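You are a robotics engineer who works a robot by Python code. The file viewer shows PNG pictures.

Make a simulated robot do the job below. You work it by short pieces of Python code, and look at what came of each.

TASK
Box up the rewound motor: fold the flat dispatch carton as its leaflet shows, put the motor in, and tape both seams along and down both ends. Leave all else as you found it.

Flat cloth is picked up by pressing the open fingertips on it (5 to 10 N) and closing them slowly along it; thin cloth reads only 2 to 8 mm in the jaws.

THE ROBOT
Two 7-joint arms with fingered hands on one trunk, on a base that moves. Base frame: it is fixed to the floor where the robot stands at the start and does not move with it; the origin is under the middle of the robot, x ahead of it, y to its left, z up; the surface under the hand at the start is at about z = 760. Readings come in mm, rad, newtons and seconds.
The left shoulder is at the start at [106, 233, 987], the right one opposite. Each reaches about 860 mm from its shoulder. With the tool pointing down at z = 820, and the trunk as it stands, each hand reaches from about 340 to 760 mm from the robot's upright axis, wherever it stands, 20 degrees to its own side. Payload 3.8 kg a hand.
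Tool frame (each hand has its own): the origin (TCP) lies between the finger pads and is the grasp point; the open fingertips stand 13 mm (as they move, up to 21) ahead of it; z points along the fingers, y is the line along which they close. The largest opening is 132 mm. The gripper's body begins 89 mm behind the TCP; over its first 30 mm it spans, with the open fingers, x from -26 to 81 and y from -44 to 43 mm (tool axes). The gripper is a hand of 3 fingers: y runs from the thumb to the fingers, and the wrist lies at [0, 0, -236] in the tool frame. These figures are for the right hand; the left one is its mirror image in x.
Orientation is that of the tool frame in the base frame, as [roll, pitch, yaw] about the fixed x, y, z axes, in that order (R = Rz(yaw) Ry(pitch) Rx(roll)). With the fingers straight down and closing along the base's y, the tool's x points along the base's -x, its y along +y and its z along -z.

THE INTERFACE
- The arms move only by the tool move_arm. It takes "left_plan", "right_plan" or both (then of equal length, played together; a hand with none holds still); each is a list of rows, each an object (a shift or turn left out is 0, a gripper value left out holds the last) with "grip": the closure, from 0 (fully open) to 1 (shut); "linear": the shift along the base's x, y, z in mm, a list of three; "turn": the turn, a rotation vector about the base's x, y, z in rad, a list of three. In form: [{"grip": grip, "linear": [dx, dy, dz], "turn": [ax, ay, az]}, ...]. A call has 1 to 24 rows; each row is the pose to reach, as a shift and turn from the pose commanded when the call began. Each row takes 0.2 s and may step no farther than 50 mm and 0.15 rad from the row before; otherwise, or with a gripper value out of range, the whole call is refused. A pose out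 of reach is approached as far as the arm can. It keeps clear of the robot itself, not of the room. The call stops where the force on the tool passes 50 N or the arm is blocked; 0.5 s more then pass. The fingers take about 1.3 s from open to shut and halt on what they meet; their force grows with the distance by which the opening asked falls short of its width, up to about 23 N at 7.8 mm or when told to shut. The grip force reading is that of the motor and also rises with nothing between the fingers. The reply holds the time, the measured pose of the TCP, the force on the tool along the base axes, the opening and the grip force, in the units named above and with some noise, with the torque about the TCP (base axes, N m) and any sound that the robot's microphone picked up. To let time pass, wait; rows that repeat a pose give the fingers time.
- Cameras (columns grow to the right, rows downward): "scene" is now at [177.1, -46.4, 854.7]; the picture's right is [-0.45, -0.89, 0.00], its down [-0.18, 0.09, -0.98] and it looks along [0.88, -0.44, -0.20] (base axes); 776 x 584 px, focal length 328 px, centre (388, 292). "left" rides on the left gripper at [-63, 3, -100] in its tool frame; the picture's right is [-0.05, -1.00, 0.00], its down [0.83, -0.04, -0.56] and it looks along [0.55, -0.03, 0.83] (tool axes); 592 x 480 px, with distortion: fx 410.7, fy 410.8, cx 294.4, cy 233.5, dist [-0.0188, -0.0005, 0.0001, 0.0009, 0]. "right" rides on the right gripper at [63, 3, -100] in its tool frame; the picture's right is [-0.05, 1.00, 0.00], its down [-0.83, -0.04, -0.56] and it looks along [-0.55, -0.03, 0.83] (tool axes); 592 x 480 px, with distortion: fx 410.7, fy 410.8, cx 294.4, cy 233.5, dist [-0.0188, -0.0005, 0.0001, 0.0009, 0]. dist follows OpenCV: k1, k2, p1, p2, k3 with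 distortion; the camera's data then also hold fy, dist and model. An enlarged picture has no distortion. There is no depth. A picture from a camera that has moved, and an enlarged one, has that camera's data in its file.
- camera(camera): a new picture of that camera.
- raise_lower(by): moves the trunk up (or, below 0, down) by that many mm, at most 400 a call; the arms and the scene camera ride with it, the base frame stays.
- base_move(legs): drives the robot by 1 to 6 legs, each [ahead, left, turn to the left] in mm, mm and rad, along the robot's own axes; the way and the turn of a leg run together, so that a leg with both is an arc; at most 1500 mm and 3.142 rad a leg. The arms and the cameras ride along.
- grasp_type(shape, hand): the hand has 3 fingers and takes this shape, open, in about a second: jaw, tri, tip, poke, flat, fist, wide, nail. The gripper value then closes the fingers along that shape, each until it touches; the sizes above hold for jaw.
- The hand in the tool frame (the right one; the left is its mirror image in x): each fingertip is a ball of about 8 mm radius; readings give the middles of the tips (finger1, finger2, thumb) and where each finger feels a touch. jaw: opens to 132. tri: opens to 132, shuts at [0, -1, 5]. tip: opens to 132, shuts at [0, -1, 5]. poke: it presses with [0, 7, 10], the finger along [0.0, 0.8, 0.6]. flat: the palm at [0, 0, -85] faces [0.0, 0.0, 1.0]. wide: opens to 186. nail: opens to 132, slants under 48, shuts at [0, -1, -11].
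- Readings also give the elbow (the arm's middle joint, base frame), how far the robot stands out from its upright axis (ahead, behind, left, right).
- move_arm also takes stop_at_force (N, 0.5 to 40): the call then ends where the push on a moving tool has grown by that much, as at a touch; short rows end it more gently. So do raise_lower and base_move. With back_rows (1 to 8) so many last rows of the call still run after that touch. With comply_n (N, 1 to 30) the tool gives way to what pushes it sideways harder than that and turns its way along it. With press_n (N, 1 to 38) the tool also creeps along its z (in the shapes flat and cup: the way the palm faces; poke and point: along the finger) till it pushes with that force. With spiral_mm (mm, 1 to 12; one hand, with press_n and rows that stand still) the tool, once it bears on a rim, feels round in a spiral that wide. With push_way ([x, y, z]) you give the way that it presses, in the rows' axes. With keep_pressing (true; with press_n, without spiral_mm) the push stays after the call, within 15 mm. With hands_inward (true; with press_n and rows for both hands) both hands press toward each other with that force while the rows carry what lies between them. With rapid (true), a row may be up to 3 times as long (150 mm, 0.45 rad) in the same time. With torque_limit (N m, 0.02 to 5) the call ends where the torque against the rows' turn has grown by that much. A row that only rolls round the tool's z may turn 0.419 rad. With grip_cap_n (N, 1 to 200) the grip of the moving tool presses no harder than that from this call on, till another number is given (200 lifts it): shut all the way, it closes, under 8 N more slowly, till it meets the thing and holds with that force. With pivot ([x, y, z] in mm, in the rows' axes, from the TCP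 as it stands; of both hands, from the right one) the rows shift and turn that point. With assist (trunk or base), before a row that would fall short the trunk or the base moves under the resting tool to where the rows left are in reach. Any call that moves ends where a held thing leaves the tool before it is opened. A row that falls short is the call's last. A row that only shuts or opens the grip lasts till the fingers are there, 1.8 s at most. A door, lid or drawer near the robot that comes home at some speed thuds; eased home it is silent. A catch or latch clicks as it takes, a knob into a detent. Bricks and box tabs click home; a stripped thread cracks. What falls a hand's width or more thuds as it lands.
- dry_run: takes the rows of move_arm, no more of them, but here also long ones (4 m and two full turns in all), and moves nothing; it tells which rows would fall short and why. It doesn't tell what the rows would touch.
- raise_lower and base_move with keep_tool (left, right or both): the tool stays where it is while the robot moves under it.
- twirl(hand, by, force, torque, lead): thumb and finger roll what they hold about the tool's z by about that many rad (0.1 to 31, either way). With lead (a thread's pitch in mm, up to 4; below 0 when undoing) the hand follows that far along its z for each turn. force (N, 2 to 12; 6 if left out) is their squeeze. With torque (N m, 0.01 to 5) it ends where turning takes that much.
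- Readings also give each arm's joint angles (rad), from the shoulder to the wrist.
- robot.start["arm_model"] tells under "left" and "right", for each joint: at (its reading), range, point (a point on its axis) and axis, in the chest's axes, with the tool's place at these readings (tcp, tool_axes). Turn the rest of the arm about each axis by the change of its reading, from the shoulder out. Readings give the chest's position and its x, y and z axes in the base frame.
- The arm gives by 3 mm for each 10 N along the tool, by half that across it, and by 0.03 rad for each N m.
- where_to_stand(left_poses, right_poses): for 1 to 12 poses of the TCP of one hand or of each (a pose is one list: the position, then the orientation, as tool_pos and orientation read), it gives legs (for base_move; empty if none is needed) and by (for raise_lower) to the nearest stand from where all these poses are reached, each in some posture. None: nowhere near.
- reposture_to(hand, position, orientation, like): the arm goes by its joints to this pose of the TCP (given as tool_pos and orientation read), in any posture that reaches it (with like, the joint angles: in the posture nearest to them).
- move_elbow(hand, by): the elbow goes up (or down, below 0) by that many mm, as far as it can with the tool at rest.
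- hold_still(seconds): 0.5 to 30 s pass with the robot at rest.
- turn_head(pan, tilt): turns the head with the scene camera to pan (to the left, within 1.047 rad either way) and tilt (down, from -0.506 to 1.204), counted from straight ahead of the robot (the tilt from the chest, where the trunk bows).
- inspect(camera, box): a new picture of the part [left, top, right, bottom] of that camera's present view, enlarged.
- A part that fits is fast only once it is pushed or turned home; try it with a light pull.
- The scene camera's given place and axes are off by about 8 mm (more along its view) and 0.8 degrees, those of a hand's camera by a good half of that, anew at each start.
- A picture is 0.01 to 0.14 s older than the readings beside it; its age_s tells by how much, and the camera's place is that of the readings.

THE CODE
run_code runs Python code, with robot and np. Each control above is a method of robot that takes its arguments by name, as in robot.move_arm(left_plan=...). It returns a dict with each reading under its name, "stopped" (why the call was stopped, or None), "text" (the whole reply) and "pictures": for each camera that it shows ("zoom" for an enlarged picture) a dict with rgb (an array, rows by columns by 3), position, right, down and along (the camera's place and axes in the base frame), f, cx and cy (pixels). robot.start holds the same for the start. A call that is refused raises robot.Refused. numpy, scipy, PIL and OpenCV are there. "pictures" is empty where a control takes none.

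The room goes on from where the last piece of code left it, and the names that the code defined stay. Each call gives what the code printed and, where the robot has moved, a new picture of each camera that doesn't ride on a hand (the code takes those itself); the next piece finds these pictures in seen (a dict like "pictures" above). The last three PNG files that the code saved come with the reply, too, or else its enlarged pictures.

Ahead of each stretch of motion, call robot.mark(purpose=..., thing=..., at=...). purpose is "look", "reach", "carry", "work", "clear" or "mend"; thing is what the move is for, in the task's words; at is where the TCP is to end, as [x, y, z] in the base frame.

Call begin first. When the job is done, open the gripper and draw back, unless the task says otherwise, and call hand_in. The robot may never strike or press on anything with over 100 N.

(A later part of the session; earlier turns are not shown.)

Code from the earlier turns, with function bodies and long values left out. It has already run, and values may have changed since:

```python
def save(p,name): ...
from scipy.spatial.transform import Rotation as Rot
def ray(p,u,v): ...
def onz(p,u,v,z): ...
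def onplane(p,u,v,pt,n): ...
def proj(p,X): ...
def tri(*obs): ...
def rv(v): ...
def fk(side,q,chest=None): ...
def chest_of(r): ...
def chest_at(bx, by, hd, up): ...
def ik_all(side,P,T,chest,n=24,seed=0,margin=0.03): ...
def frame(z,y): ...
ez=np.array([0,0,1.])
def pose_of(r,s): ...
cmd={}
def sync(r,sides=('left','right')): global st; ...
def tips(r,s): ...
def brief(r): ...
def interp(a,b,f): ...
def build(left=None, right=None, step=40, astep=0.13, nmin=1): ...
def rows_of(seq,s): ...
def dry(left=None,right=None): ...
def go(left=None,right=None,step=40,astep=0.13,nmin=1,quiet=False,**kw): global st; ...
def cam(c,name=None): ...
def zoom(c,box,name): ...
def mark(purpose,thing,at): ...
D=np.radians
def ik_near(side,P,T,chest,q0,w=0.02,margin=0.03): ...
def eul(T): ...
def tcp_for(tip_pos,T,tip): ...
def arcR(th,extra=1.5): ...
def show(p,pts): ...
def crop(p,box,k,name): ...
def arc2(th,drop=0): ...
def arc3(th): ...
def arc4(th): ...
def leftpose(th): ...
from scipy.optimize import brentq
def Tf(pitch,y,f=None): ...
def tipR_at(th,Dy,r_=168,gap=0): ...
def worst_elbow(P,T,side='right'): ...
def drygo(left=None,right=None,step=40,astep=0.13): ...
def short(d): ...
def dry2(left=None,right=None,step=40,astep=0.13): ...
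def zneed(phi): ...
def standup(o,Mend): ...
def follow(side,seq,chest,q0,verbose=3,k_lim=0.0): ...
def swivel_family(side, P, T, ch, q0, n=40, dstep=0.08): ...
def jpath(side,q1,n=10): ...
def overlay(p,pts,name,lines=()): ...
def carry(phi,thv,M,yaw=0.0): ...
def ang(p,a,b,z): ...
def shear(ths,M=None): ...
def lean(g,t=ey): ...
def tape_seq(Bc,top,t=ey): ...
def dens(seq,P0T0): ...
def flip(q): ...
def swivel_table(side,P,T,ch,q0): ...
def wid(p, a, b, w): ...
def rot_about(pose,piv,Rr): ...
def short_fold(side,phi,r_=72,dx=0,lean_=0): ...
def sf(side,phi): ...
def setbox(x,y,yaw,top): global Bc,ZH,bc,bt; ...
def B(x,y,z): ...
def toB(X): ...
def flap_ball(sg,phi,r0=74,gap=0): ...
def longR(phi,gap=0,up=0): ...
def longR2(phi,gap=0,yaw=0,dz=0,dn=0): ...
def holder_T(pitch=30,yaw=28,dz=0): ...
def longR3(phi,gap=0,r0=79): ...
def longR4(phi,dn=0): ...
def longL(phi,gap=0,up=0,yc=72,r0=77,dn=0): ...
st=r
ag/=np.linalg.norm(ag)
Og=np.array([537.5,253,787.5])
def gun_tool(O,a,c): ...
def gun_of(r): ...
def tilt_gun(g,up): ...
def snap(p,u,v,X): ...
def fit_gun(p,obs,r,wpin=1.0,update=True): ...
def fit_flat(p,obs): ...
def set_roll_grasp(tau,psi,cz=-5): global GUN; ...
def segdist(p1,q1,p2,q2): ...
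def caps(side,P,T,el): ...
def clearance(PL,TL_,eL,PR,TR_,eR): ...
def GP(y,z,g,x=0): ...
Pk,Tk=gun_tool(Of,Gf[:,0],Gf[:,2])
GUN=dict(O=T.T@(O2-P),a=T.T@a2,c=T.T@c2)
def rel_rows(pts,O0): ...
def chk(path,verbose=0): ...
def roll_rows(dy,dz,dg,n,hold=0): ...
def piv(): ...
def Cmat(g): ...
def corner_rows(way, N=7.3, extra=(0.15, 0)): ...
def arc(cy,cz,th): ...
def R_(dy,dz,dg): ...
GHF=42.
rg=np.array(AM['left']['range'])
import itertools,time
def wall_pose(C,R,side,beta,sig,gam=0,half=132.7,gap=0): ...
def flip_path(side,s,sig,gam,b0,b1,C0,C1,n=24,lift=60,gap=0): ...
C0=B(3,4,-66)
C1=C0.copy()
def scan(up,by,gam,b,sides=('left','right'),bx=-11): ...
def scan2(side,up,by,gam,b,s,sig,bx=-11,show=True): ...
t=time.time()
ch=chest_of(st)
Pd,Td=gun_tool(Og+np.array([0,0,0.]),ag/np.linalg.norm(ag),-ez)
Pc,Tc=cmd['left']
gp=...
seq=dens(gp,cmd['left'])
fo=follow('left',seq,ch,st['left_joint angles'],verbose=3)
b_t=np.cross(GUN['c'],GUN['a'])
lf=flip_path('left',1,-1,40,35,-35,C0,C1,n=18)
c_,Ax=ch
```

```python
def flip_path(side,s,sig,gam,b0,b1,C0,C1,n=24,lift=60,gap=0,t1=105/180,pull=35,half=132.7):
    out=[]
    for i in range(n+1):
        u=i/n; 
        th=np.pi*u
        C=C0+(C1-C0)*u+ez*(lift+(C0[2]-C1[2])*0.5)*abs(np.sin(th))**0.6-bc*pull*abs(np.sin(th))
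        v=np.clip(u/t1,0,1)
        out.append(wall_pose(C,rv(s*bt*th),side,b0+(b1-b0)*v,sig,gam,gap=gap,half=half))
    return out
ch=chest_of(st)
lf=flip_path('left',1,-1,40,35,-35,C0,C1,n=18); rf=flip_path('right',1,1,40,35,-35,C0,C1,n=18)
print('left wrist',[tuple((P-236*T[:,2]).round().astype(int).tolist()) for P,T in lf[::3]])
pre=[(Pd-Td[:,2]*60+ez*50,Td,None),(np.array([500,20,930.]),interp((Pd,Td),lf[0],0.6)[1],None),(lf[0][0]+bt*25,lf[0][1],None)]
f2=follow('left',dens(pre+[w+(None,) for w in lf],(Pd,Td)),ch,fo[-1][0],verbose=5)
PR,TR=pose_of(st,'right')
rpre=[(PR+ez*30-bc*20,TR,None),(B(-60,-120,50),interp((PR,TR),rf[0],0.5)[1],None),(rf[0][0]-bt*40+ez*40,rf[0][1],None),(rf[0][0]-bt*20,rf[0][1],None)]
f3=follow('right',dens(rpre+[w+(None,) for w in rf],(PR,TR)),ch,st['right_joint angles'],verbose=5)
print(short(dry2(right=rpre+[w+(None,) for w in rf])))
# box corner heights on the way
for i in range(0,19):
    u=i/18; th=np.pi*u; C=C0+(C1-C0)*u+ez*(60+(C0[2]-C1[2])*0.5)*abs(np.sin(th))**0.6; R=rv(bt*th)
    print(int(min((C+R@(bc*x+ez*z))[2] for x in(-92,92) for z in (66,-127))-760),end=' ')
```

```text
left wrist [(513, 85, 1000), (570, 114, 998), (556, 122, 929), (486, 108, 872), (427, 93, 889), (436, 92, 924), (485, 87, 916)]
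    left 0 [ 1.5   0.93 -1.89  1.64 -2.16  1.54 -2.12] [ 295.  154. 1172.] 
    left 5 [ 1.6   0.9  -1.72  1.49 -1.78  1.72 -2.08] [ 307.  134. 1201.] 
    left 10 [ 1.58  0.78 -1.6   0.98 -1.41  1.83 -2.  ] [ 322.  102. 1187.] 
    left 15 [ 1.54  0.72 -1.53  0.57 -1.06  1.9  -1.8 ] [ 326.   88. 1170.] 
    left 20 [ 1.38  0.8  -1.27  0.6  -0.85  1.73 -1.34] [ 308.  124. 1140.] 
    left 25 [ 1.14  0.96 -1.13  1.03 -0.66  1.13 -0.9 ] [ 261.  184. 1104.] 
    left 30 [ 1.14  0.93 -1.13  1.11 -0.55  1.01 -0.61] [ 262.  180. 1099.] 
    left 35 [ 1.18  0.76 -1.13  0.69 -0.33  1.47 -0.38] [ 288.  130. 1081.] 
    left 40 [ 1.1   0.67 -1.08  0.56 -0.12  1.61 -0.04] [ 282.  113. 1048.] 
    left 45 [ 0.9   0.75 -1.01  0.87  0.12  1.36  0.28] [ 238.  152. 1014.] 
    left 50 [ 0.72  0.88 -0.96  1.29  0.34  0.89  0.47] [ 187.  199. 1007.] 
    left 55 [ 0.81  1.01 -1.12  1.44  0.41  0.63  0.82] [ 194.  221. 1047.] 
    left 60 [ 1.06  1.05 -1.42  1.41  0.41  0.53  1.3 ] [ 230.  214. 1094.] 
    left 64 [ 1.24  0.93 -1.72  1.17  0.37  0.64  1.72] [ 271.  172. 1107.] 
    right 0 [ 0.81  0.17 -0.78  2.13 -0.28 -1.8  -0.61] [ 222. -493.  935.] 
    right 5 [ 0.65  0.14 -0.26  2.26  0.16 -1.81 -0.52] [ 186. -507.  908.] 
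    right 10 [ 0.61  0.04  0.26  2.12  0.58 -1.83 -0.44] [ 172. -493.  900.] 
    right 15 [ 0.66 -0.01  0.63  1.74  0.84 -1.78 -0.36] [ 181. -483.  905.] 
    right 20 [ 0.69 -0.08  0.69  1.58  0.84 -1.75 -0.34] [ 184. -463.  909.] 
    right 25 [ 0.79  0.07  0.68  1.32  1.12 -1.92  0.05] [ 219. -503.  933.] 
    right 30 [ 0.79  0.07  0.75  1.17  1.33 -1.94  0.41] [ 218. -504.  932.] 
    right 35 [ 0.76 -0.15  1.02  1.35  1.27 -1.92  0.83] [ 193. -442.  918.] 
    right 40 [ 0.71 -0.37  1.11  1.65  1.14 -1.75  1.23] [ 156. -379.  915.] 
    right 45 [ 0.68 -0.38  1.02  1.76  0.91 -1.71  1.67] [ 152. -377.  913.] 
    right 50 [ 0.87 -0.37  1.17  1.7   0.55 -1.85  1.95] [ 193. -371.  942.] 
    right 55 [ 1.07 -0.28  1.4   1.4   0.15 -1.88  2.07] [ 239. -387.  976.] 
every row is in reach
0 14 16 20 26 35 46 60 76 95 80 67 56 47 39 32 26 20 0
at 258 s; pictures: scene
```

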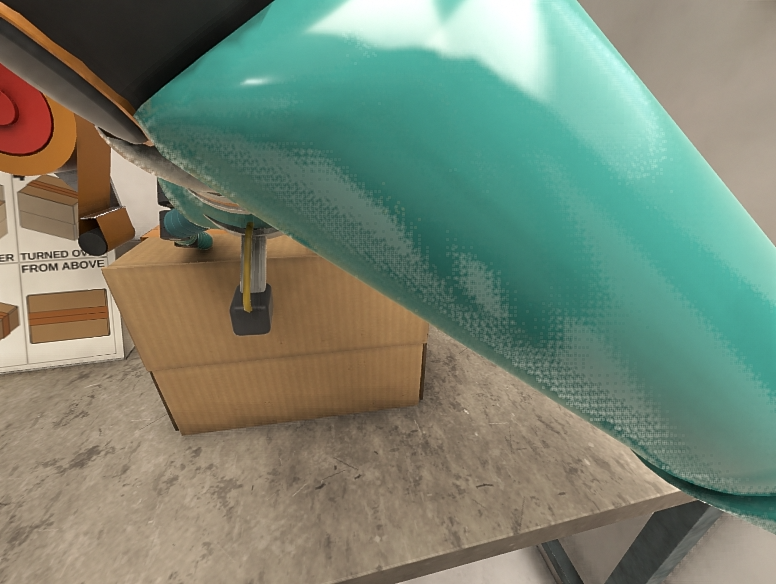

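```python
def hand_pts(side,P,T,gh_=GHF):
    sg=1 if side=='right' else -1
    L={'f1':((12,gh_,5),8),'f2':((-12,gh_,5),8),'th':((0,-gh_-1,4),8),'k1':((12,gh_+12,-25),13),'k2':((-12,gh_+12,-25),13),'kt':((0,-gh_-12,-25),13),
       'palm':((0,0,-115),45),'hand':((0,0,-170),45),'wrist':((0,0,-236),55),'cam':((sg*68,0,-102),22),'dbox':((-sg*42,0,-115),18)}
    return {k:(P+T@np.array(v,float),r) for k,(v,r) in L.items()}
def dist_box(X,lo,hi):
    q=toB(X); return np.linalg.norm(np.maximum(0,np.maximum(np.array(lo)-q,q-np.array(hi))))
def path_check(side,seq,lo=(-89,-131,-193),hi=(95,137,0),gh_=GHF,every=2):
    for i,w in enumerate(seq):
        if i%every and i!=len(seq)-1: continue
        H=hand_pts(side,w[0],w[1],gh_)
        db=min((round(dist_box(X,lo,hi)-r),k) for k,(X,r) in H.items()); dt=min((round(X[2]-r-760),k) for k,(X,r) in H.items()); xm=max((round(X[0]+r),k,round(X[1]),round(X[2])) for k,(X,r) in H.items())
        print(i,w[0].round(),'box',db,'table',dt,'xmax',xm)
rpre=[(PR+ez*28-bc*10,TR,None),(B(-70,-110,45),interp((PR,TR),rf[0],0.45)[1],None),(rf[0][0]-bt*40+ez*55-bc*20,interp((PR,TR),rf[0],0.85)[1],None),(rf[0][0]-bt*22,rf[0][1],None)]
path_check('right',dens(rpre,(PR,TR)),gh_=55)
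pre=[(Pd-Td[:,2]*55+ez*55,Td,None),(np.array([455,30,930.]),interp((Pd,Td),lf[0],0.5)[1],None),(lf[0][0]+bt*45-bc*30+ez*15,interp((Pd,Td),lf[0],0.9)[1],None),(lf[0][0]+bt*22,lf[0][1],None)]
print(np.degrees(Rot.from_matrix(lf[0][1]@Td.T).magnitude()))
path_check('left',dens(pre,(Pd,Td)),gh_=55)
```

```text
0 [ 484. -252.  997.] box (28, 'f1') table (206, 'cam') xmax (502, 'f2', -198, 1010)
2 [ 480. -285.  998.] box (18, 'th') table (211, 'th') xmax (503, 'f2', -235, 1020)
4 [ 477. -318.  998.] box (8, 'th') table (201, 'th') xmax (505, 'f2', -275, 1028)
6 [ 473. -351.  998.] box (0, 'th') table (192, 'th') xmax (508, 'f2', -316, 1034)
8 [ 478. -379.  990.] box (14, 'th') table (179, 'th') xmax (518, 'f2', -353, 1029)
10 [ 492. -401.  973.] box (26, 'th') table (159, 'th') xmax (537, 'f2', -385, 1012)
12 [ 506. -423.  956.] box (37, 'th') table (142, 'th') xmax (555, 'f2', -416, 994)
14 [ 519. -446.  940.] box (38, 'f1') table (128, 'th') xmax (573, 'f2', -448, 973)
16 [ 534. -435.  903.] box (23, 'f1') table (95, 'kt') xmax (590, 'f2', -444, 931)
17 [ 541. -430.  885.] box (19, 'th') table (79, 'kt') xmax (598, 'f2', -442, 910)
179.85009009738462
0 [476. 139. 819.] box (49, 'wrist') table (39, 'f2') xmax (552, 'k1', 114, 845)
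2 [470. 113. 881.] box (66, 'wrist') table (101, 'f2') xmax (545, 'k1', 89, 907)
4 [467. 100. 889.] box (73, 'wrist') table (108, 'f2') xmax (548, 'k1', 93, 914)
6 [465.  88. 896.] box (74, 'cam') table (114, 'f2') xmax (560, 'wrist', -51, 1083)
8 [463.  75. 904.] box (76, 'cam') table (120, 'f2') xmax (591, 'wrist', -35, 1099)
10 [461.  62. 911.] box (84, 'cam') table (124, 'f2') xmax (615, 'wrist', -13, 1112)
12 [458.  49. 919.] box (97, 'cam') table (128, 'f2') xmax (631, 'wrist', 15, 1121)
14 [456.  36. 926.] box (94, 'kt') table (132, 'f2') xmax (636, 'wrist', 46, 1126)
16 [464.  20. 927.] box (76, 'kt') table (129, 'f2') xmax (642, 'wrist', 75, 1121)
18 [481.   1. 921.] box (62, 'th') table (119, 'f2') xmax (647, 'wrist', 99, 1106)
20 [499. -18. 915.] box (49, 'th') table (109, 'f2') xmax (641, 'wrist', 118, 1087)
22 [517. -37. 909.] box (38, 'th') table (100, 'f2') xmax (628, 'wrist', 129, 1067)
24 [534. -56. 903.] box (31, 'th') table (92, 'f2') xmax (620, 'cam', 45, 931)
26 [553. -74. 895.] box (25, 'th') table (83, 'f2') xmax (615, 'cam', 40, 913)
28 [571. -91. 885.] box (21, 'th') table (73, 'f2') xmax (629, 'kt', -81, 940)
at 258 s; pictures: none, as the robot has not moved
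```

```python
rpre=[(PR+ez*32-bc*10,TR,None),(B(-75,-120,65),interp((PR,TR),rf[0],0.45)[1],0.38),(rf[0][0]-bt*40+ez*60-bc*20,interp((PR,TR),rf[0],0.85)[1],0.38),(rf[0][0]-bt*22,rf[0][1],0.38)]
path_check('right',dens(rpre,(PR,TR)),gh_=55,every=3)
gp=[(np.array([555,-15,1060.]),interp((Pc,Tc),(Pd,Td),0.1)[1],None),(np.array([485,70,1000.]),interp((Pc,Tc),(Pd,Td),0.55)[1],None),(Pd+ez*90+np.array([-5,-15,0]),interp((Pc,Tc),(Pd,Td),0.92)[1],None),(Pd+ez*22,Td,None)]
for P,T,*_ in dens(gp,cmd['left'])[::3]: print('roller',(P+T@GUN['O']).round(),'handle end',(P+T@(GUN['O']+298*GUN['a']+38*b_t)).round())
print(short(dry2(left=gp,right=rpre)))
```

```text
0 [ 484. -252. 1001.] box (32, 'f1') table (210, 'cam') xmax (502, 'f2', -198, 1014)
3 [ 476. -305. 1008.] box (23, 'th') table (216, 'th') xmax (502, 'f2', -259, 1035)
6 [ 468. -359. 1016.] box (20, 'th') table (210, 'th') xmax (503, 'f2', -324, 1052)
9 [ 481. -397.  997.] box (27, 'th') table (184, 'th') xmax (524, 'f2', -376, 1037)
12 [ 504. -426.  966.] box (40, 'th') table (151, 'th') xmax (554, 'f2', -419, 1003)
15 [ 527. -440.  925.] box (28, 'f1') table (114, 'th') xmax (581, 'f2', -446, 956)
17 [ 541. -430.  885.] box (19, 'th') table (79, 'kt') xmax (598, 'f2', -442, 910)
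roller [568. -41. 944.] handle end [ 604.   97. 1208.]
roller [523.  29. 934.] handle end [ 612.   81. 1216.]
roller [498.  89. 926.] handle end [ 619.   44. 1198.]
roller [482. 144. 926.] handle end [ 607.    4. 1160.]
roller [486. 188. 912.] handle end [ 591.  -30. 1090.]
roller [501. 221. 890.] handle end [ 565.  -51. 1001.]
roller [519. 244. 866.] handle end [526. -54. 906.]
every row is in reach
at 258 s; pictures: scene
```

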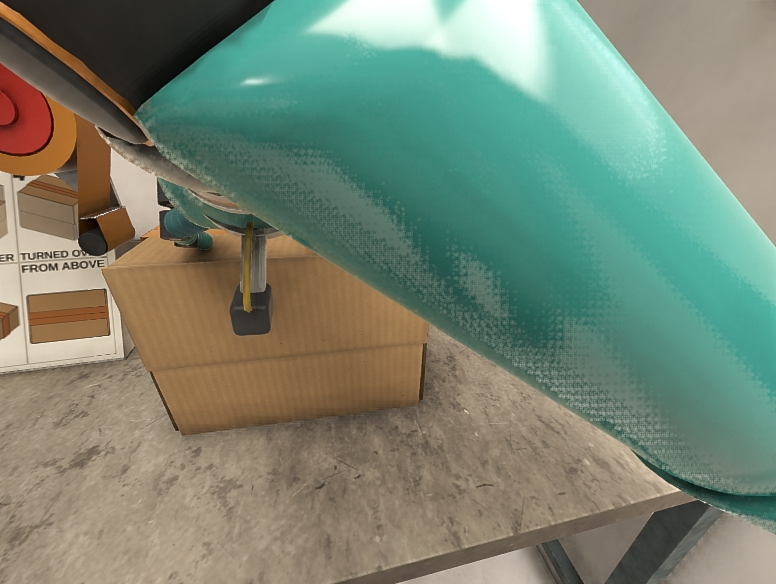

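```python
cmd['right']=(PR-ez*9,TR)
mark('carry','tape gun, back to its place',Pd)
r=go(left=gp,right=rpre,step=35); sync(r,('right',))
pl=cam('left','l.png'); pr=cam('right','r.png')
```

```text
t 263.1 stopped: None
  left [477.7, 150.9, 807.9] [3.138, -0.823, 1.35] F [-0.3, -0.1, -4.3] M [0.07, 0.0, 0.01] w 97.8 gf 23.0 
      q [1.48, 0.932, -1.895, 1.606, -2.171, 1.522, -2.135] el [294.5, 157.2, 1166.9]
  right [542.1, -428.3, 889.1] [2.106, -0.738, 2.198] F [-0.1, 0.8, -0.3] M [-0.01, -0.01, 0.02] w 81.1 gf 0.0 
      q [0.562, 0.066, 0.503, 1.59, 1.025, -1.555, -0.323] el [157.0, -512.1, 889.3]
  * left_touch [[-10.1, 52.7, 6.7], [9.8, 51.1, 5.2], [-1.3, -53.6, -4.3]]
  * left joints allow a turn about the tool's z of [0.873, -5.585]
  * right joints allow a turn about the tool's z of [4.538, -2.793]
  * stops so far 1
at 263 s; pictures: scene, l.png, r.png
```

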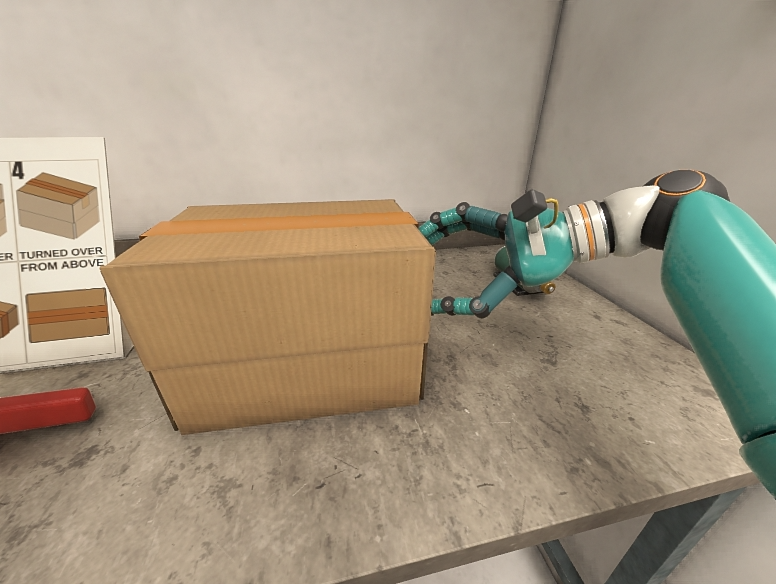

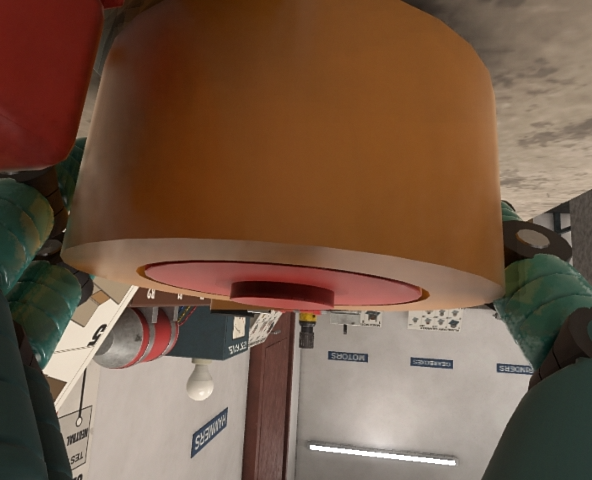

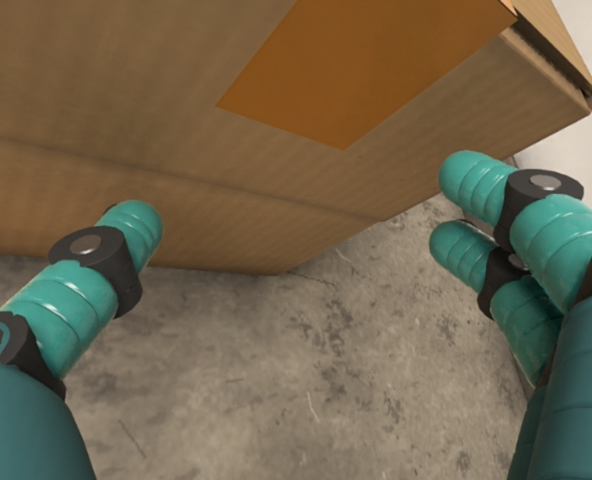

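```python
for uv in [(218,105),(344,149),(516,15)]: print(uv,toB(onplane(pr,*uv,B(0,-131.5,0),bt)).round(1))
mark('carry','tape gun, down on the bench',Pd)
r=robot.move_arm(left_plan=[{'linear':[0,0,-3.*i]} for i in range(1,9)],stop_at_force=5.5); sync(r,('left',)); brief(r)
pl=cam('left','l.png')
```

```text
(218, 105) [ -16.9 -131.5  -63.8]
(344, 149) [  32.7 -131.5  -63.6]
(516, 15) [  31.6 -131.5   -0.4]
t 265.1 stopped: stopped in row 7 (left hand): the force on the tool changed by as much as was asked; the commanded pose now lies on the row's line, as far along as the tool got
  left [478.3, 150.1, 794.1] [3.118, -0.808, 1.368] F [-1.2, 0.3, -1.5] M [-0.13, -0.11, 0.02] w 97.8 gf 23.1 
      q [1.454, 0.92, -1.894, 1.581, -2.185, 1.489, -2.122] el [296.5, 154.3, 1155.1]
  right [541.7, -428.6, 888.7] [2.107, -0.741, 2.198] F [-0.3, -0.7, -0.4] M [-0.01, -0.01, -0.01] w 81.1 gf 0.1 
      q [0.56, 0.066, 0.503, 1.59, 1.025, -1.555, -0.323] el [155.4, -509.8, 889.7]
  * left_touch [[-11.2, 51.5, 5.9], [12.2, 50.8, 4.3], [-1.7, -54.3, -4.9]]
  * left joints allow a turn about the tool's z of [1.047, -5.585]
  * stops so far 1
  * stopped in row 7 (left hand) the force on the tool changed by as much as was asked; the commanded pose now lies on the row's line, as far along as the tool got
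at 265 s; pictures: scene, l.png
```

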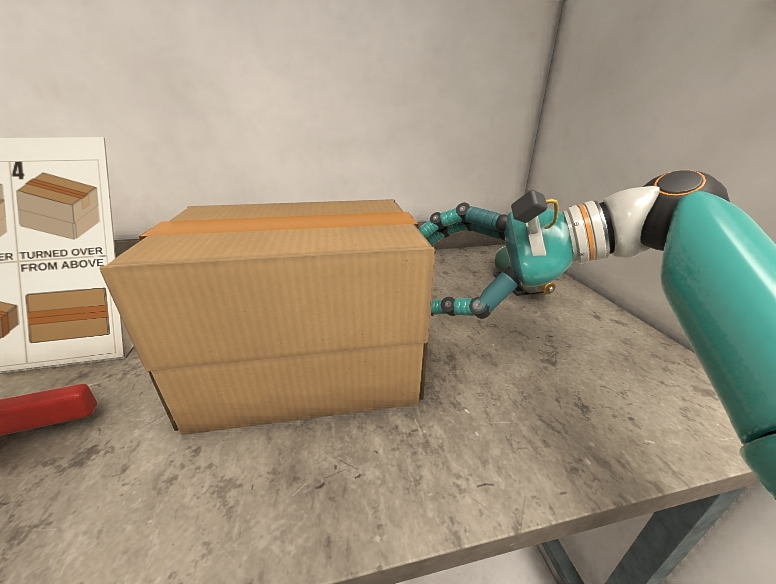

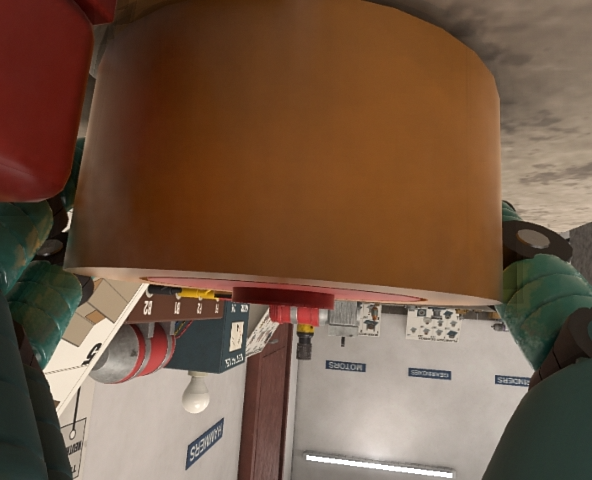

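```python
zs=zoom('scene',[80,180,460,450],'z1.png')
P,T=pose_of(st,'left'); Gput=gun_of(st); Pput=(P.copy(),T.copy()); print(Gput)
Tmid=frame([0.45,-0.1,-0.89],[0.2,1,0])
pre=[(P-T[:,2]*60+ez*35,T,0.0),(np.array([490,40,930.]),Tmid,0.2),(lf[0][0]+bt*50-bc*25+ez*20,interp((P,Tmid),lf[0],0.8)[1],0.38),(lf[0][0]+bt*22,lf[0][1],0.38)]
path_check('left',dens(pre,(P,T)),gh_=55,every=3)
f2=follow('left',dens(pre+[w+(None,) for w in lf],(P,T)),chest_of(st),st['left_joint angles'],verbose=6)
```

```text
(array([536.15, 251.48, 793.4 ]), array([ 0.03, -1.  ,  0.01]), array([ 0.01, -0.01, -1.  ]))
0 [475. 136. 820.] box (47, 'wrist') table (40, 'f2') xmax (551, 'k1', 112, 847)
3 [470. 103. 875.] box (68, 'wrist') table (99, 'f2') xmax (546, 'k1', 87, 906)
6 [474.  90. 886.] box (79, 'cam') table (103, 'th') xmax (552, 'k2', 79, 917)
9 [478.  76. 898.] box (92, 'cam') table (111, 'th') xmax (550, 'k2', 91, 938)
12 [483.  63. 910.] box (119, 'cam') table (125, 'th') xmax (541, 'k2', 101, 951)
15 [487.  49. 922.] box (97, 'kt') table (144, 'th') xmax (532, 'cam', 25, 1040)
18 [495.  31. 928.] box (76, 'kt') table (144, 'f1') xmax (537, 'cam', 41, 1048)
21 [511.   3. 921.] box (61, 'kt') table (125, 'f1') xmax (568, 'cam', 49, 1029)
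24 [527. -24. 914.] box (48, 'th') table (111, 'f1') xmax (590, 'cam', 54, 999)
27 [543. -52. 908.] box (36, 'th') table (96, 'f2') xmax (601, 'cam', 52, 961)
30 [564. -81. 892.] box (25, 'th') table (79, 'f2') xmax (618, 'kt', -78, 950)
31 [571. -91. 885.] box (21, 'th') table (73, 'f2') xmax (629, 'kt', -81, 940)
    left 0 [ 1.5   0.94 -1.88  1.65 -2.16  1.55 -2.11] [ 296.  155. 1172.] 
    left 6 [ 1.57  1.09 -1.66  1.76 -1.92  1.55 -1.83] [ 276.  183. 1212.] 
    left 12 [ 1.48  1.3  -1.46  1.87 -1.8   1.26 -1.33] [ 226.  234. 1221.] 
    left 18 [ 1.35  1.44 -1.34  1.98 -1.81  0.92 -0.73] [ 186.  262. 1218.] 
    left 24 [ 1.25  1.26 -1.24  1.59 -1.18  0.87 -0.77] [ 220.  240. 1176.] 
    left 30 [ 1.07  1.03 -1.08  1.27 -0.73  0.84 -0.73] [ 240.  207. 1100.] 
    left 36 [ 1.15  0.86 -1.08  0.94 -0.5   1.23 -0.51] [ 274.  161. 1090.] 
    left 42 [ 1.13  0.7  -1.06  0.6  -0.24  1.58 -0.17] [ 286.  118. 1059.] 
    left 48 [ 0.93  0.72 -0.98  0.79  0.03  1.44  0.24] [ 248.  142. 1016.] 
    left 54 [ 0.7   0.88 -0.92  1.3   0.3   0.88  0.49] [ 184.  199. 1001.] 
    left 60 [ 0.83  1.03 -1.13  1.45  0.37  0.58  0.93] [ 196.  223. 1052.] 
    left 66 [ 1.16  1.03 -1.55  1.34  0.35  0.55  1.54] [ 248.  201. 1106.] 
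    left 68 [ 1.23  0.94 -1.69  1.18  0.33  0.63  1.74] [ 269.  175. 1104.]
at 265 s; pictures: z1.png
```

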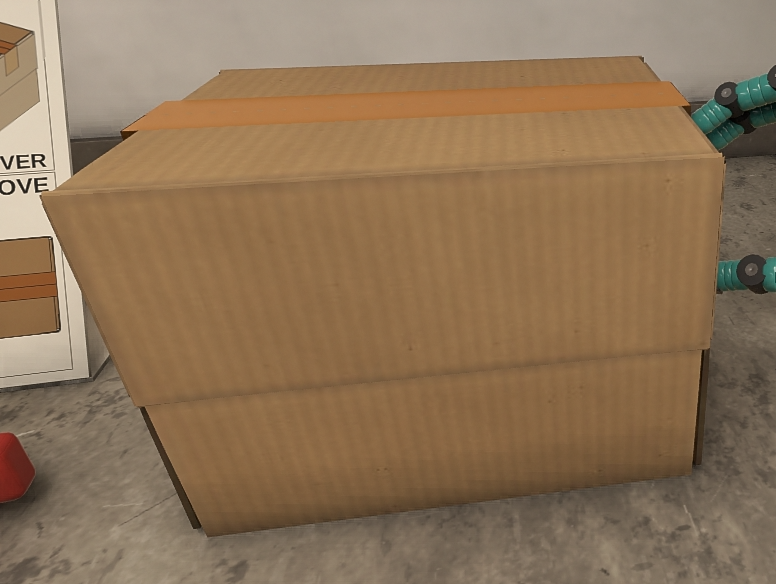

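```python
for n_,uv,z in [('NL',(42,195),951),('NR',(724,154),951),('FL',(221,70),953),('FR',(642,57),953),('botL',(206,535),760),('botR',(692,473),760)]: print(n_,toB(onz(zs,*uv,z)).round(1))
mark('clear','tape gun, let go',pre[0][0])
r=robot.move_arm(left_plan=[{'linear':[0,0,-1.5],'grip':0.3},{'linear':[0,0,-1.5],'grip':0.0}]); sync(r,('left',))
print(r['left_force'],r['left_gripper_width'],r.get('heard'))
mark('reach','carton, left end wall, to turn it over',lf[0][0]+bt*22)
r=go(left=pre,step=35); 
pl=cam('left','l.png'); pr=cam('right','r.png')
```

```text
NL [-87.3 138.2  -2. ]
NR [ -88.4 -130.1   -2. ]
FL [ 96.2 135.9   0. ]
FR [  87.  -126.1    0. ]
botL [ -89.8  133.  -193. ]
botR [ -91.2 -123.9 -193. ]
[0.6, -0.4, 0.5] 131.2 None
t 274.1 stopped: None
  left [571.2, -89.5, 887.3] [-2.221, -0.64, -2.446] F [0.5, 0.2, 0.8] M [-0.01, -0.02, 0.0] w 81.1 gf 0.0 
      q [1.025, 0.963, -1.023, 1.192, -0.702, 0.864, -0.712] el [241.7, 197.4, 1082.1]
  right [541.8, -428.6, 889.2] [2.106, -0.738, 2.198] F [0.5, 0.0, 0.9] M [-0.01, 0.0, 0.0] w 81.1 gf 0.1 
      q [0.559, 0.066, 0.503, 1.583, 1.025, -1.553, -0.326] el [156.9, -508.5, 890.5]
  * left joints allow a turn about the tool's z of [2.443, -4.538]
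  * stops so far 1
at 274 s; pictures: scene, l.png, r.png
```

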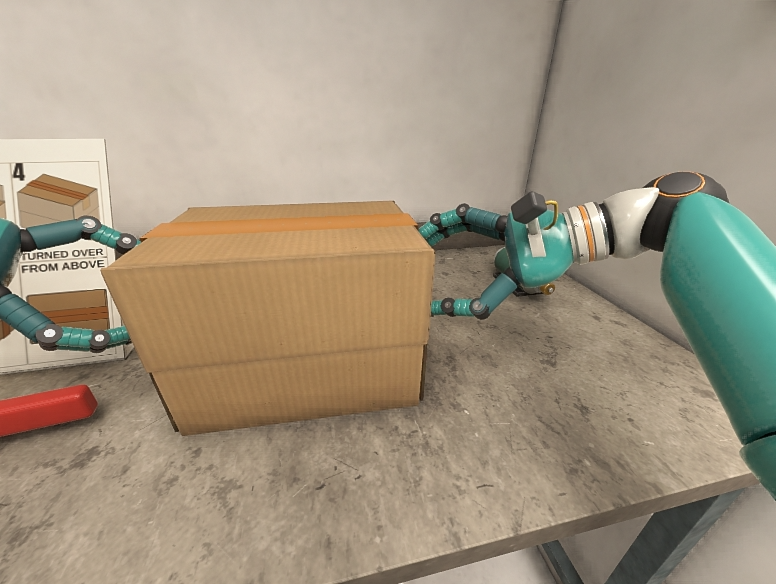

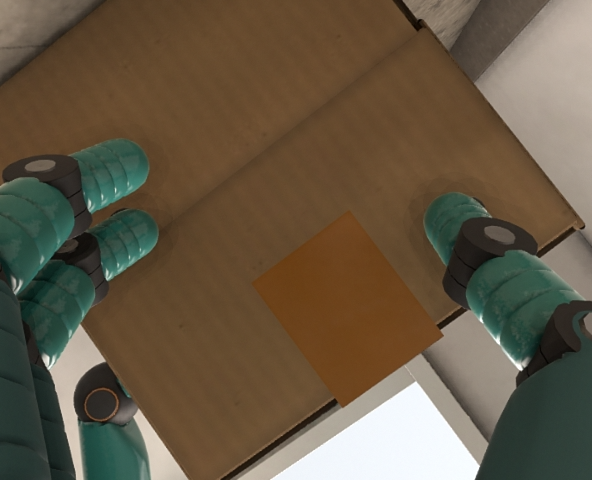

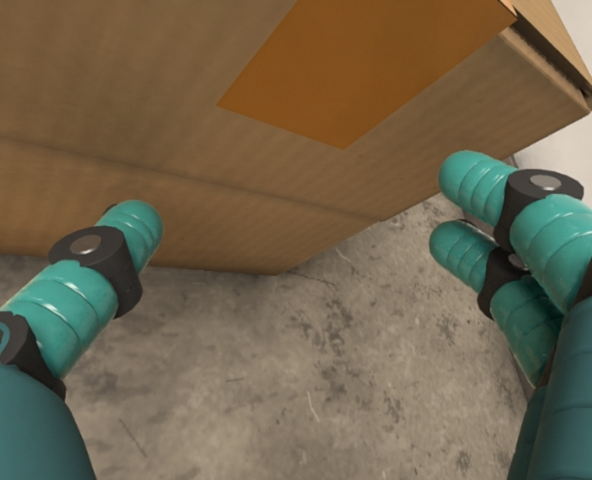

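```python
print(st['left_fingertips'],st['right_fingertips'])
for uv in [(251,282),(350,211),(341,407),(443,335)]: print(uv,toB(onplane(pl,*uv,B(0,136.5,0),bt)).round(1))
ZC=58; C0=B(3,3,-ZC); C1=C0.copy(); C1[2]=760+ZC
def flip_path(side,sig,n=24,gap=0,half=133.0,lift=62,pull=48,t1=105/180,gam=40,b0=35,b1=-35,endup=3):
    out=[]
    for i in range(n+1):
        u=i/n; th=np.pi*u; sn=abs(np.sin(th))**0.6
        C=C0+(C1+ez*endup-C0)*u+ez*(lift+(C0[2]-C1[2])*0.5)*sn-bc*pull*sn
        v=np.clip(u/t1,0,1); R=rv(bt*th)
        out.append(wall_pose(C,R,side,b0+(b1-b0)*v,sig,gam,gap=gap,half=half)+(C,R))
    return out
lf=flip_path('left',-1); rf=flip_path('right',1)
for nm,pth in (('L',lf),('R',rf)):
    for P,T,C,R in pth[::6]:
        H=hand_pts('left' if nm=='L' else 'right',P,T)
        q=lambda X: (np.c_[bc,bt,ez].T@(R.T@(X-C))+np.array([0,0,-ZC])).round()
        print(nm,[q(H[k][0]).tolist() for k in('f1','f2','th')],'cam',q(H['cam'][0])[1],'dbox',q(H['dbox'][0])[1],'table',min((round(X[2]-r-760),k) for k,(X,r) in H.items()),'wrist',H['wrist'][0].round(),'cam',H['cam'][0].round())
print([int(min((C+R@(bc*x+ez*z))[2] for x in(-92,92) for z in (ZC,ZC-193))-760) for P,T,C,R in lf])
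print(short(dry2(left=[w[:2]+(None,) for w in lf],right=[w[:2]+(None,) for w in rf])))
f3=follow('right',dens([w[:2]+(None,) for w in rf],cmd['right']),chest_of(st),st['right_joint angles'],verbose=5)
```

```text
[[-11.6, 47.4, 5.1], [12.1, 49.1, 5.4], [0.0, -49.7, 4.8]] [[11.7, 48.3, 4.9], [-12.6, 48.7, 4.7], [0.0, -50.1, 4.3]]
(251, 282) [-22.4 136.5 -61. ]
(350, 211) [ 24.3 136.5 -59.5]
(341, 407) [-23.7 136.5  -2.7]
(443, 335) [ 23.3 136.5  -1.5]
L [[-35.0, 141.0, -82.0], [-22.0, 155.0, -96.0], [36.0, 141.0, -34.0]] cam 270.0 dbox 218.0 table (89, 'f2') wrist [ 513.   84. 1008.] cam [586.   7. 903.]
L [[-39.0, 141.0, -76.0], [-24.0, 143.0, -95.0], [33.0, 141.0, -31.0]] cam 254.0 dbox 257.0 table (117, 'cam') wrist [556. 121. 978.] cam [535.  -5. 899.]
L [[-41.0, 151.0, -73.0], [-28.0, 141.0, -90.0], [31.0, 141.0, -28.0]] cam 211.0 dbox 269.0 table (69, 'wrist') wrist [473. 108. 884.] cam [449. -40. 889.]
L [[-41.0, 155.0, -73.0], [-30.0, 141.0, -89.0], [30.0, 141.0, -27.0]] cam 193.0 dbox 266.0 table (93, 'kt') wrist [412.  93. 915.] cam [421. -56. 926.]
L [[-41.0, 155.0, -73.0], [-30.0, 141.0, -89.0], [30.0, 141.0, -27.0]] cam 193.0 dbox 266.0 table (21, 'kt') wrist [485.  87. 911.] cam [496. -63. 904.]
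R [[30.0, -141.0, -27.0], [41.0, -155.0, -43.0], [-30.0, -141.0, -89.0]] cam -193.0 dbox -266.0 table (95, 'kt') wrist [ 426. -592.  985.] cam [ 463. -446.  978.]
R [[25.0, -141.0, -22.0], [40.0, -143.0, -41.0], [-32.0, -141.0, -86.0]] cam -242.0 dbox -264.0 table (148, 'dbox') wrist [ 478. -637.  979.] cam [ 499. -499. 1034.]
R [[22.0, -151.0, -20.0], [37.0, -141.0, -36.0], [-35.0, -141.0, -83.0]] cam -269.0 dbox -234.0 table (92, 'wrist') wrist [ 390. -609.  907.] cam [ 493. -525.  978.]
R [[22.0, -155.0, -20.0], [35.0, -141.0, -34.0], [-36.0, -141.0, -82.0]] cam -270.0 dbox -218.0 table (98, 'k1') wrist [ 356. -586.  951.] cam [ 493. -527.  933.]
R [[22.0, -155.0, -20.0], [35.0, -141.0, -34.0], [-36.0, -141.0, -82.0]] cam -270.0 dbox -218.0 table (15, 'f1') wrist [ 453. -594.  934.] cam [ 539. -531.  829.]
[0, 15, 19, 22, 26, 31, 37, 45, 55, 66, 78, 92, 106, 96, 86, 77, 69, 61, 55, 49, 43, 37, 31, 24, 3]
left hand would fall short: row 17 (row 17: joint 7 at its end (1 is at the shoulder); short by 4.0 mm and 0.593 rad; another posture of the arm reaches the last pose; wi
    right 0 [ 0.56  0.04  0.47  1.62  0.98 -1.54 -0.3 ] [ 157. -501.  892.] 
    right 5 [ 0.67  0.11  0.53  1.53  1.16 -1.79  0.01] [ 191. -517.  913.] 
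    right 10 [ 0.72  0.15  0.56  1.35  1.35 -1.87  0.25] [ 205. -528.  924.] 
    right 15 [ 0.71  0.1   0.64  1.27  1.48 -1.88  0.52] [ 200. -515.  919.] 
    right 20 [ 0.65 -0.06  0.79  1.39  1.46 -1.83  0.83] [ 176. -473.  902.] 
    right 25 [ 0.58 -0.23  0.87  1.6   1.37 -1.71  1.14] [ 142. -423.  892.] 
    right 30 [ 0.49 -0.31  0.8   1.78  1.23 -1.56  1.48] [ 113. -403.  886.] 
    right 35 [ 0.52 -0.3   0.8   1.83  1.03 -1.61  1.82] [ 122. -403.  889.] 
    right 40 [ 0.6  -0.28  0.82  1.78  0.83 -1.71  2.09] [ 145. -407.  898.] 
    right 45 [ 0.7  -0.22  0.86  1.62  0.66 -1.79  2.3 ] [ 175. -420.  911.] 
    right 48 [ 0.77 -0.15  0.9   1.38  0.57 -1.76  2.36] [ 199. -437.  923.]
at 274 s; pictures: scene
```

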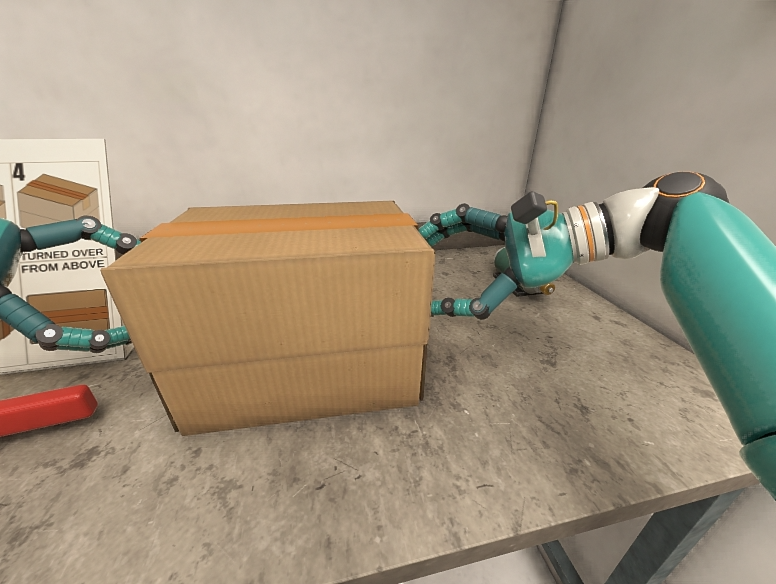

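```python
def wall_pose(C,R,side,beta,sig,gam=0,half=132.7,gap=0):
    inw=(-bt if side=='left' else bt); g=D(gam)
    dn=R@(-ez*np.cos(g)+bc*np.sin(g)); xb=R@(bc*np.cos(g)+ez*np.sin(g))
    T=frame(inw*np.cos(D(beta))+dn*np.sin(D(beta)),sig*xb)
    f1,f2,th=np.array([12,GHF,5.]),np.array([-12,GHF,5.]),np.array([0,-GHF-1,4.])
    def err(a):
        T2=rv(dn*a)@T; return max((T2@f1)@inw,(T2@f2)@inw)-(T2@th)@inw
    T=rv(dn*brentq(err,-0.5,0.5))@T
    thw=C-inw*(half+8+gap)-sig*xb*(GHF+1)-dn*(8*D(beta))
    return thw-T@th,T
lf=flip_path('left',-1); rf=flip_path('right',1)
d=dry2(left=[w[:2]+(None,) for w in lf]); print(d['text'])
ch=chest_of(st)
fo=follow('left',dens([w[:2]+(None,) for w in lf],cmd['left']),ch,st['left_joint angles'],verbose=0)
for q,e in swivel_family('left',*lf[-1][:2],ch,fo[-1][0])[::3]: print(q,e.round())
```

```text
left hand would fall short: row 17 (row 17: joint 7 at its end (1 is at the shoulder); short by 4.0 mm and 0.559 rad; another posture of the arm reaches the last pose; with assist the robot looks for a place from which the rows are in reach)
left fingertips at the last pose, as now bent (base frame): [[596.0, -122.0, 864.0], [609.0, -109.0, 849.0], [527.0, -118.0, 793.0]]
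[ 0.98 -0.19  1.24  1.22 -2.76  1.82  2.19] [239. -85. 961.]
[ 0.83 -0.11  0.93  1.21 -2.5   1.73  2.34] [217. -56. 934.]
[ 0.71  0.01  0.62  1.21 -2.23  1.6   2.48] [198. -15. 915.]
[ 0.63  0.18  0.32  1.2  -1.97  1.43  2.58] [185.  33. 910.]
[ 0.6   0.36  0.03  1.2  -1.7   1.23  2.63] [180.  84. 920.]
[ 0.62  0.54 -0.25  1.2  -1.43  1.04  2.63] [184. 128. 943.]
[ 0.68  0.7  -0.54  1.21 -1.14  0.86  2.56] [194. 162. 975.]
[ 0.78  0.82 -0.81  1.21 -0.83  0.72  2.44] [ 209.  181. 1008.]
[ 0.9   0.89 -1.07  1.22 -0.5   0.64  2.26] [ 225.  190. 1040.]
[ 1.02  0.94 -1.31  1.22 -0.17  0.59  2.06] [ 241.  191. 1068.]
[ 1.15  0.95 -1.56  1.22  0.16  0.59  1.84] [ 257.  186. 1094.]
[ 1.28  0.94 -1.81  1.22  0.48  0.63  1.64] [ 274.  175. 1119.]
[ 1.42  0.89 -2.07  1.22  0.8   0.71  1.46] [ 292.  156. 1142.]
[ 1.54  0.81 -2.36  1.21  1.1   0.84  1.33] [ 311.  127. 1163.]
at 274 s; pictures: scene
```

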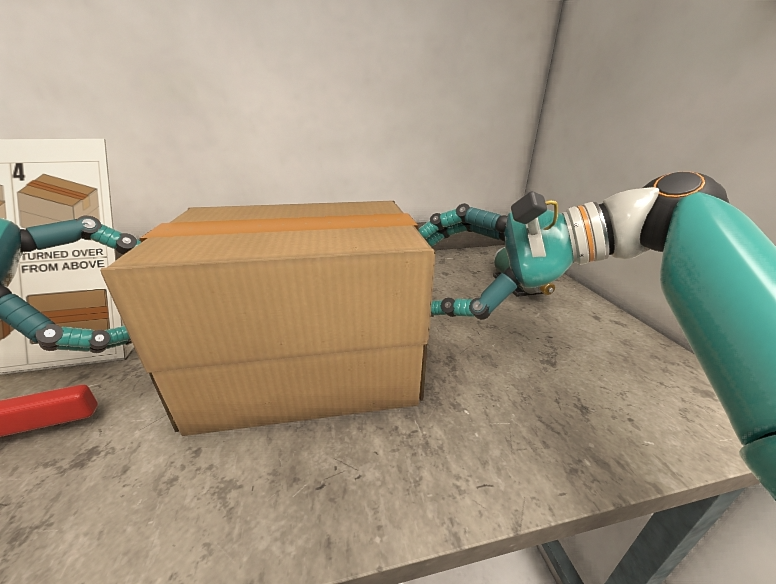

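```python
def rows_unwrap(seq,s):
    rows=rows_of(seq,s); prev=np.zeros(3)
    for r_ in rows:
        v=np.array(r_['turn']); n=np.linalg.norm(v)
        if n>1e-6:
            alt=v/n*(n-2*np.pi)
            if np.linalg.norm(alt-prev)<np.linalg.norm(v-prev): v=alt
        r_['turn']=[float(x) for x in v]; prev=v
    return rows
d=robot.dry_run(left_plan=rows_unwrap([w[:2]+(None,) for w in lf[1:]],'left'),right_plan=rows_unwrap([w[:2]+(None,) for w in rf[1:]],'right')); print(short(d))
print([round(Rot.from_matrix(a[1]@b[1].T).magnitude(),2) for a,b in zip(lf[1:],lf)])
```

```text
every row is in reach
[0.16, 0.16, 0.16, 0.16, 0.16, 0.16, 0.16, 0.16, 0.16, 0.16, 0.16, 0.16, 0.16, 0.16, 0.13, 0.13, 0.13, 0.13, 0.13, 0.13, 0.13, 0.13, 0.13, 0.13]
at 274 s; pictures: scene
```

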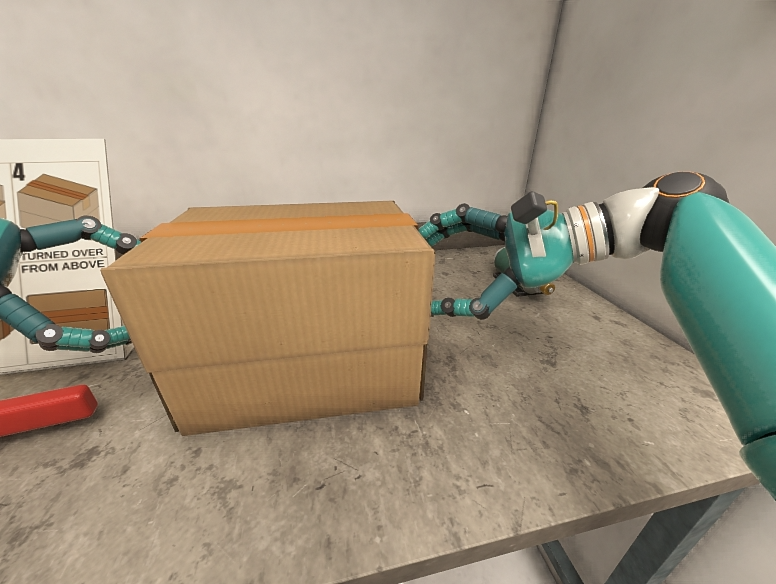

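```python
p=cam('scene'); zg=zoom('scene',[0,350,150,462],'z1.png')
for uv in [(440,185),(505,290),(470,385),(0,450)]: print(uv,onz(zg,*uv,803).round(),onz(zg,*uv,772).round())
def dist_handle(X): return np.linalg.norm(np.maximum(0,np.maximum(np.array([480,-52,760])-X,X-np.array([530,90,808]))))
for P,T,C,R in lf[-6:]:
    pts=[(0,-43,4,8),(0,-50,-15,11),(0,-62,-45,13),(0,-45,-80,13),(0,0,-115,45),(42,0,-115,18),(-68,0,-102,22),(0,0,-170,45),(0,0,-236,55)]
    print([int(dist_handle(P+T@np.array(v[:3],float))-v[3]) for v in pts])
```

```text
(440, 185) [527. -29. 803.] [567.   1. 772.]
(505, 290) [491. -55. 803.] [527. -29. 772.]
(470, 385) [468. -60. 803.] [501. -34. 772.]
(0, 450) [472.  12. 803.] [506.  47. 772.]
[81, 63, 38, 51, 65, 82, 118, 75, 83]
[75, 57, 34, 48, 63, 76, 118, 75, 85]
[69, 52, 29, 45, 59, 68, 116, 73, 85]
[63, 46, 24, 39, 53, 58, 111, 69, 83]
[59, 41, 17, 30, 43, 45, 103, 61, 76]
[57, 38, 11, 7, 18, 20, 81, 39, 55]
at 274 s; pictures: z1.png
```

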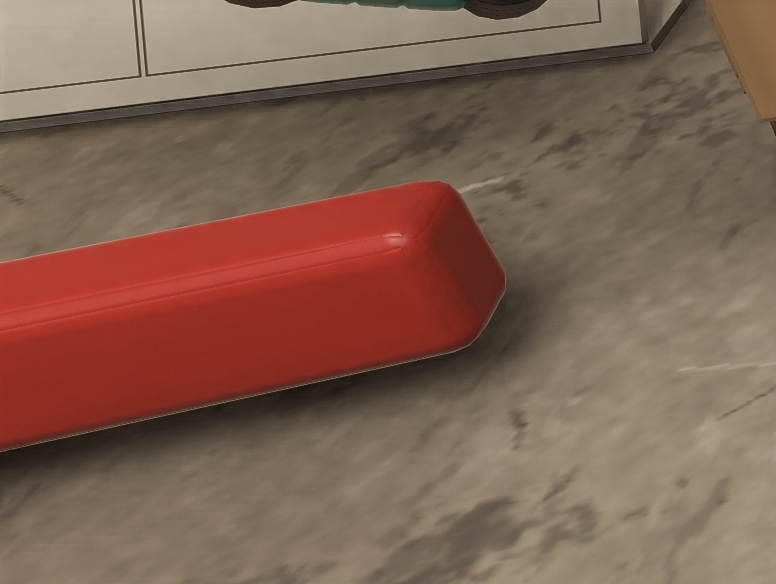

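```python
C1=C0+bc*8-bt*10; C1[2]=760+ZC
lf=flip_path('left',-1,n=36); rf=flip_path('right',1,n=36)
mark('reach','carton, both end walls, to turn it over',lf[0][0])
r=go(left=[(lf[0][0]+bt*2,lf[0][1],0.48)],right=[(rf[0][0]-bt*2,rf[0][1],0.48)],step=8,quiet=True); print(r['left_force'],r['right_force'],r['left_fingertips'],r['right_fingertips'])
z0=[{'linear':[0,0,0]}]*8
r=robot.move_arm(left_plan=z0,right_plan=z0,press_n=7,hands_inward=True); st=r; brief(r)
print(toB(r['left_tool_pos'])-toB(lf[0][0]),toB(r['right_tool_pos'])-toB(rf[0][0]))
```

```text
[0.8, 2.4, 0.1] [0.3, -2.0, -0.4] [[-11.8, 41.1, 5.0], [12.1, 41.1, 5.3], [0.1, -42.9, 2.6]] [[12.2, 37.1, 5.2], [-11.8, 38.2, 4.3], [0.1, -38.8, 4.5]]
t 277.4 stopped: None
  left [564.7, -109.8, 900.9] [-2.222, -0.633, -2.436] F [2.8, 7.6, 0.0] M [-0.08, 0.04, 0.05] w 68.3 gf 0.1 
      q [1.065, 1.012, -1.077, 1.321, -0.703, 0.766, -0.635] el [242.1, 201.7, 1091.6]
  right [534.1, -411.1, 897.5] [2.129, -0.725, 2.182] F [-1.5, -7.2, 0.5] M [-0.04, 0.0, 0.05] w 69.5 gf 0.0 
      q [0.553, 0.042, 0.464, 1.67, 0.983, -1.564, -0.262] el [153.5, -499.5, 888.4]
  * left_mean force [1.06, 6.22, -0.06]
  * left_touch [None, [16.3, 43.8, 14.2], [4.7, -47.9, 13.9]]
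  * right_mean force [-1.06, -6.29, 1.04]
  * right_touch [[16.4, 43.6, 13.9], None, [5.5, -49.6, 13.2]]
  * left joints allow a turn about the tool's z of [2.618, -4.538]
  * right joints allow a turn about the tool's z of [4.538, -2.967]
  * stops so far 1
[1.46 3.66 0.1 ] [-2.04 -2.87 -2.7 ]
at 277 s; pictures: scene
```

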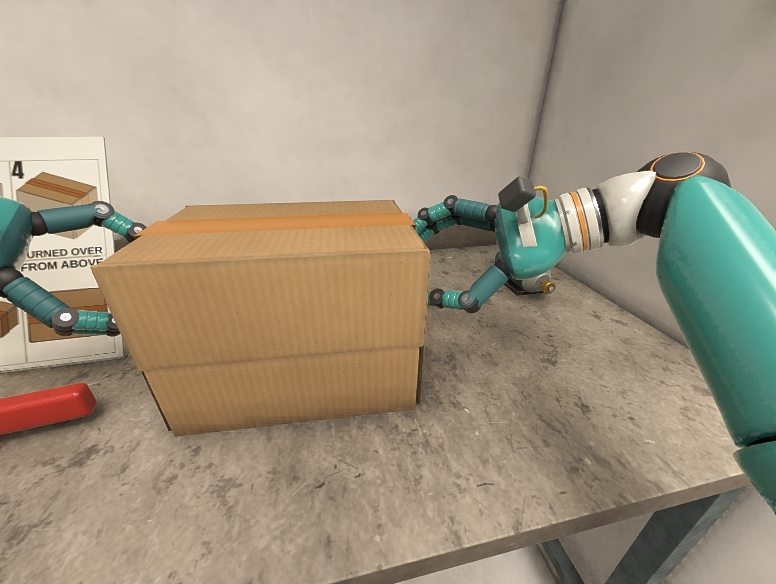

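```python
def rel(pth,i0,i1):
    P0,T0=pth[i0][:2]
    return [{'linear':[float(x) for x in w[0]-P0],'turn':[float(x) for x in Rot.from_matrix(w[1]@T0.T).as_rotvec()]} for w in pth[i0+1:i1+1]]
mark('carry','carton, turned over',lf[-1][0])
r=robot.move_arm(left_plan=rel(lf,0,21),right_plan=rel(rf,0,21),press_n=7,hands_inward=True); st=r; brief(r)
print(toB(r['left_tool_pos'])-toB(lf[21][0]),toB(r['right_tool_pos'])-toB(rf[21][0]))
```

```text
t 282.2 stopped: stopped in row 21 (right hand): the arm was blocked (upper arm on the robot's body); the commanded pose is now the measured one
  left [519.8, -112.3, 949.5] [1.215, -0.395, 0.52] F [0.1, 0.8, -0.1] M [0.02, 0.05, -0.03] w 67.8 gf 0.0 
      q [0.707, 0.871, -0.908, 1.281, 0.248, 0.997, 0.384] el [185.6, 198.6, 994.4]
  right [490.2, -412.9, 948.9] [-1.338, -0.475, -0.718] F [0.0, 0.1, -0.7] M [0.0, 0.01, 0.02] w 67.3 gf 0.1 
      q [0.527, -0.26, 0.857, 1.676, 1.368, -1.641, 1.25] el [123.8, -419.1, 883.5]
  * left joints allow a turn about the tool's z of [4.014, -2.967]
  * right joints allow a turn about the tool's z of [0.175, -4.189]
  * the right upper arm leant on something, up to 57 N 
  * hardest press of base, trunk or arm so far 56 N
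  * stops so far 2
  * stopped in row 21 (right hand) the arm was blocked (upper arm on the robot's body); the commanded pose is now the measured one
[1.35 3.09 2.7 ] [-1.54 -2.66  1.24]
at 282 s; hardest press of base, trunk or arm so far: 56 N; pictures: scene
```

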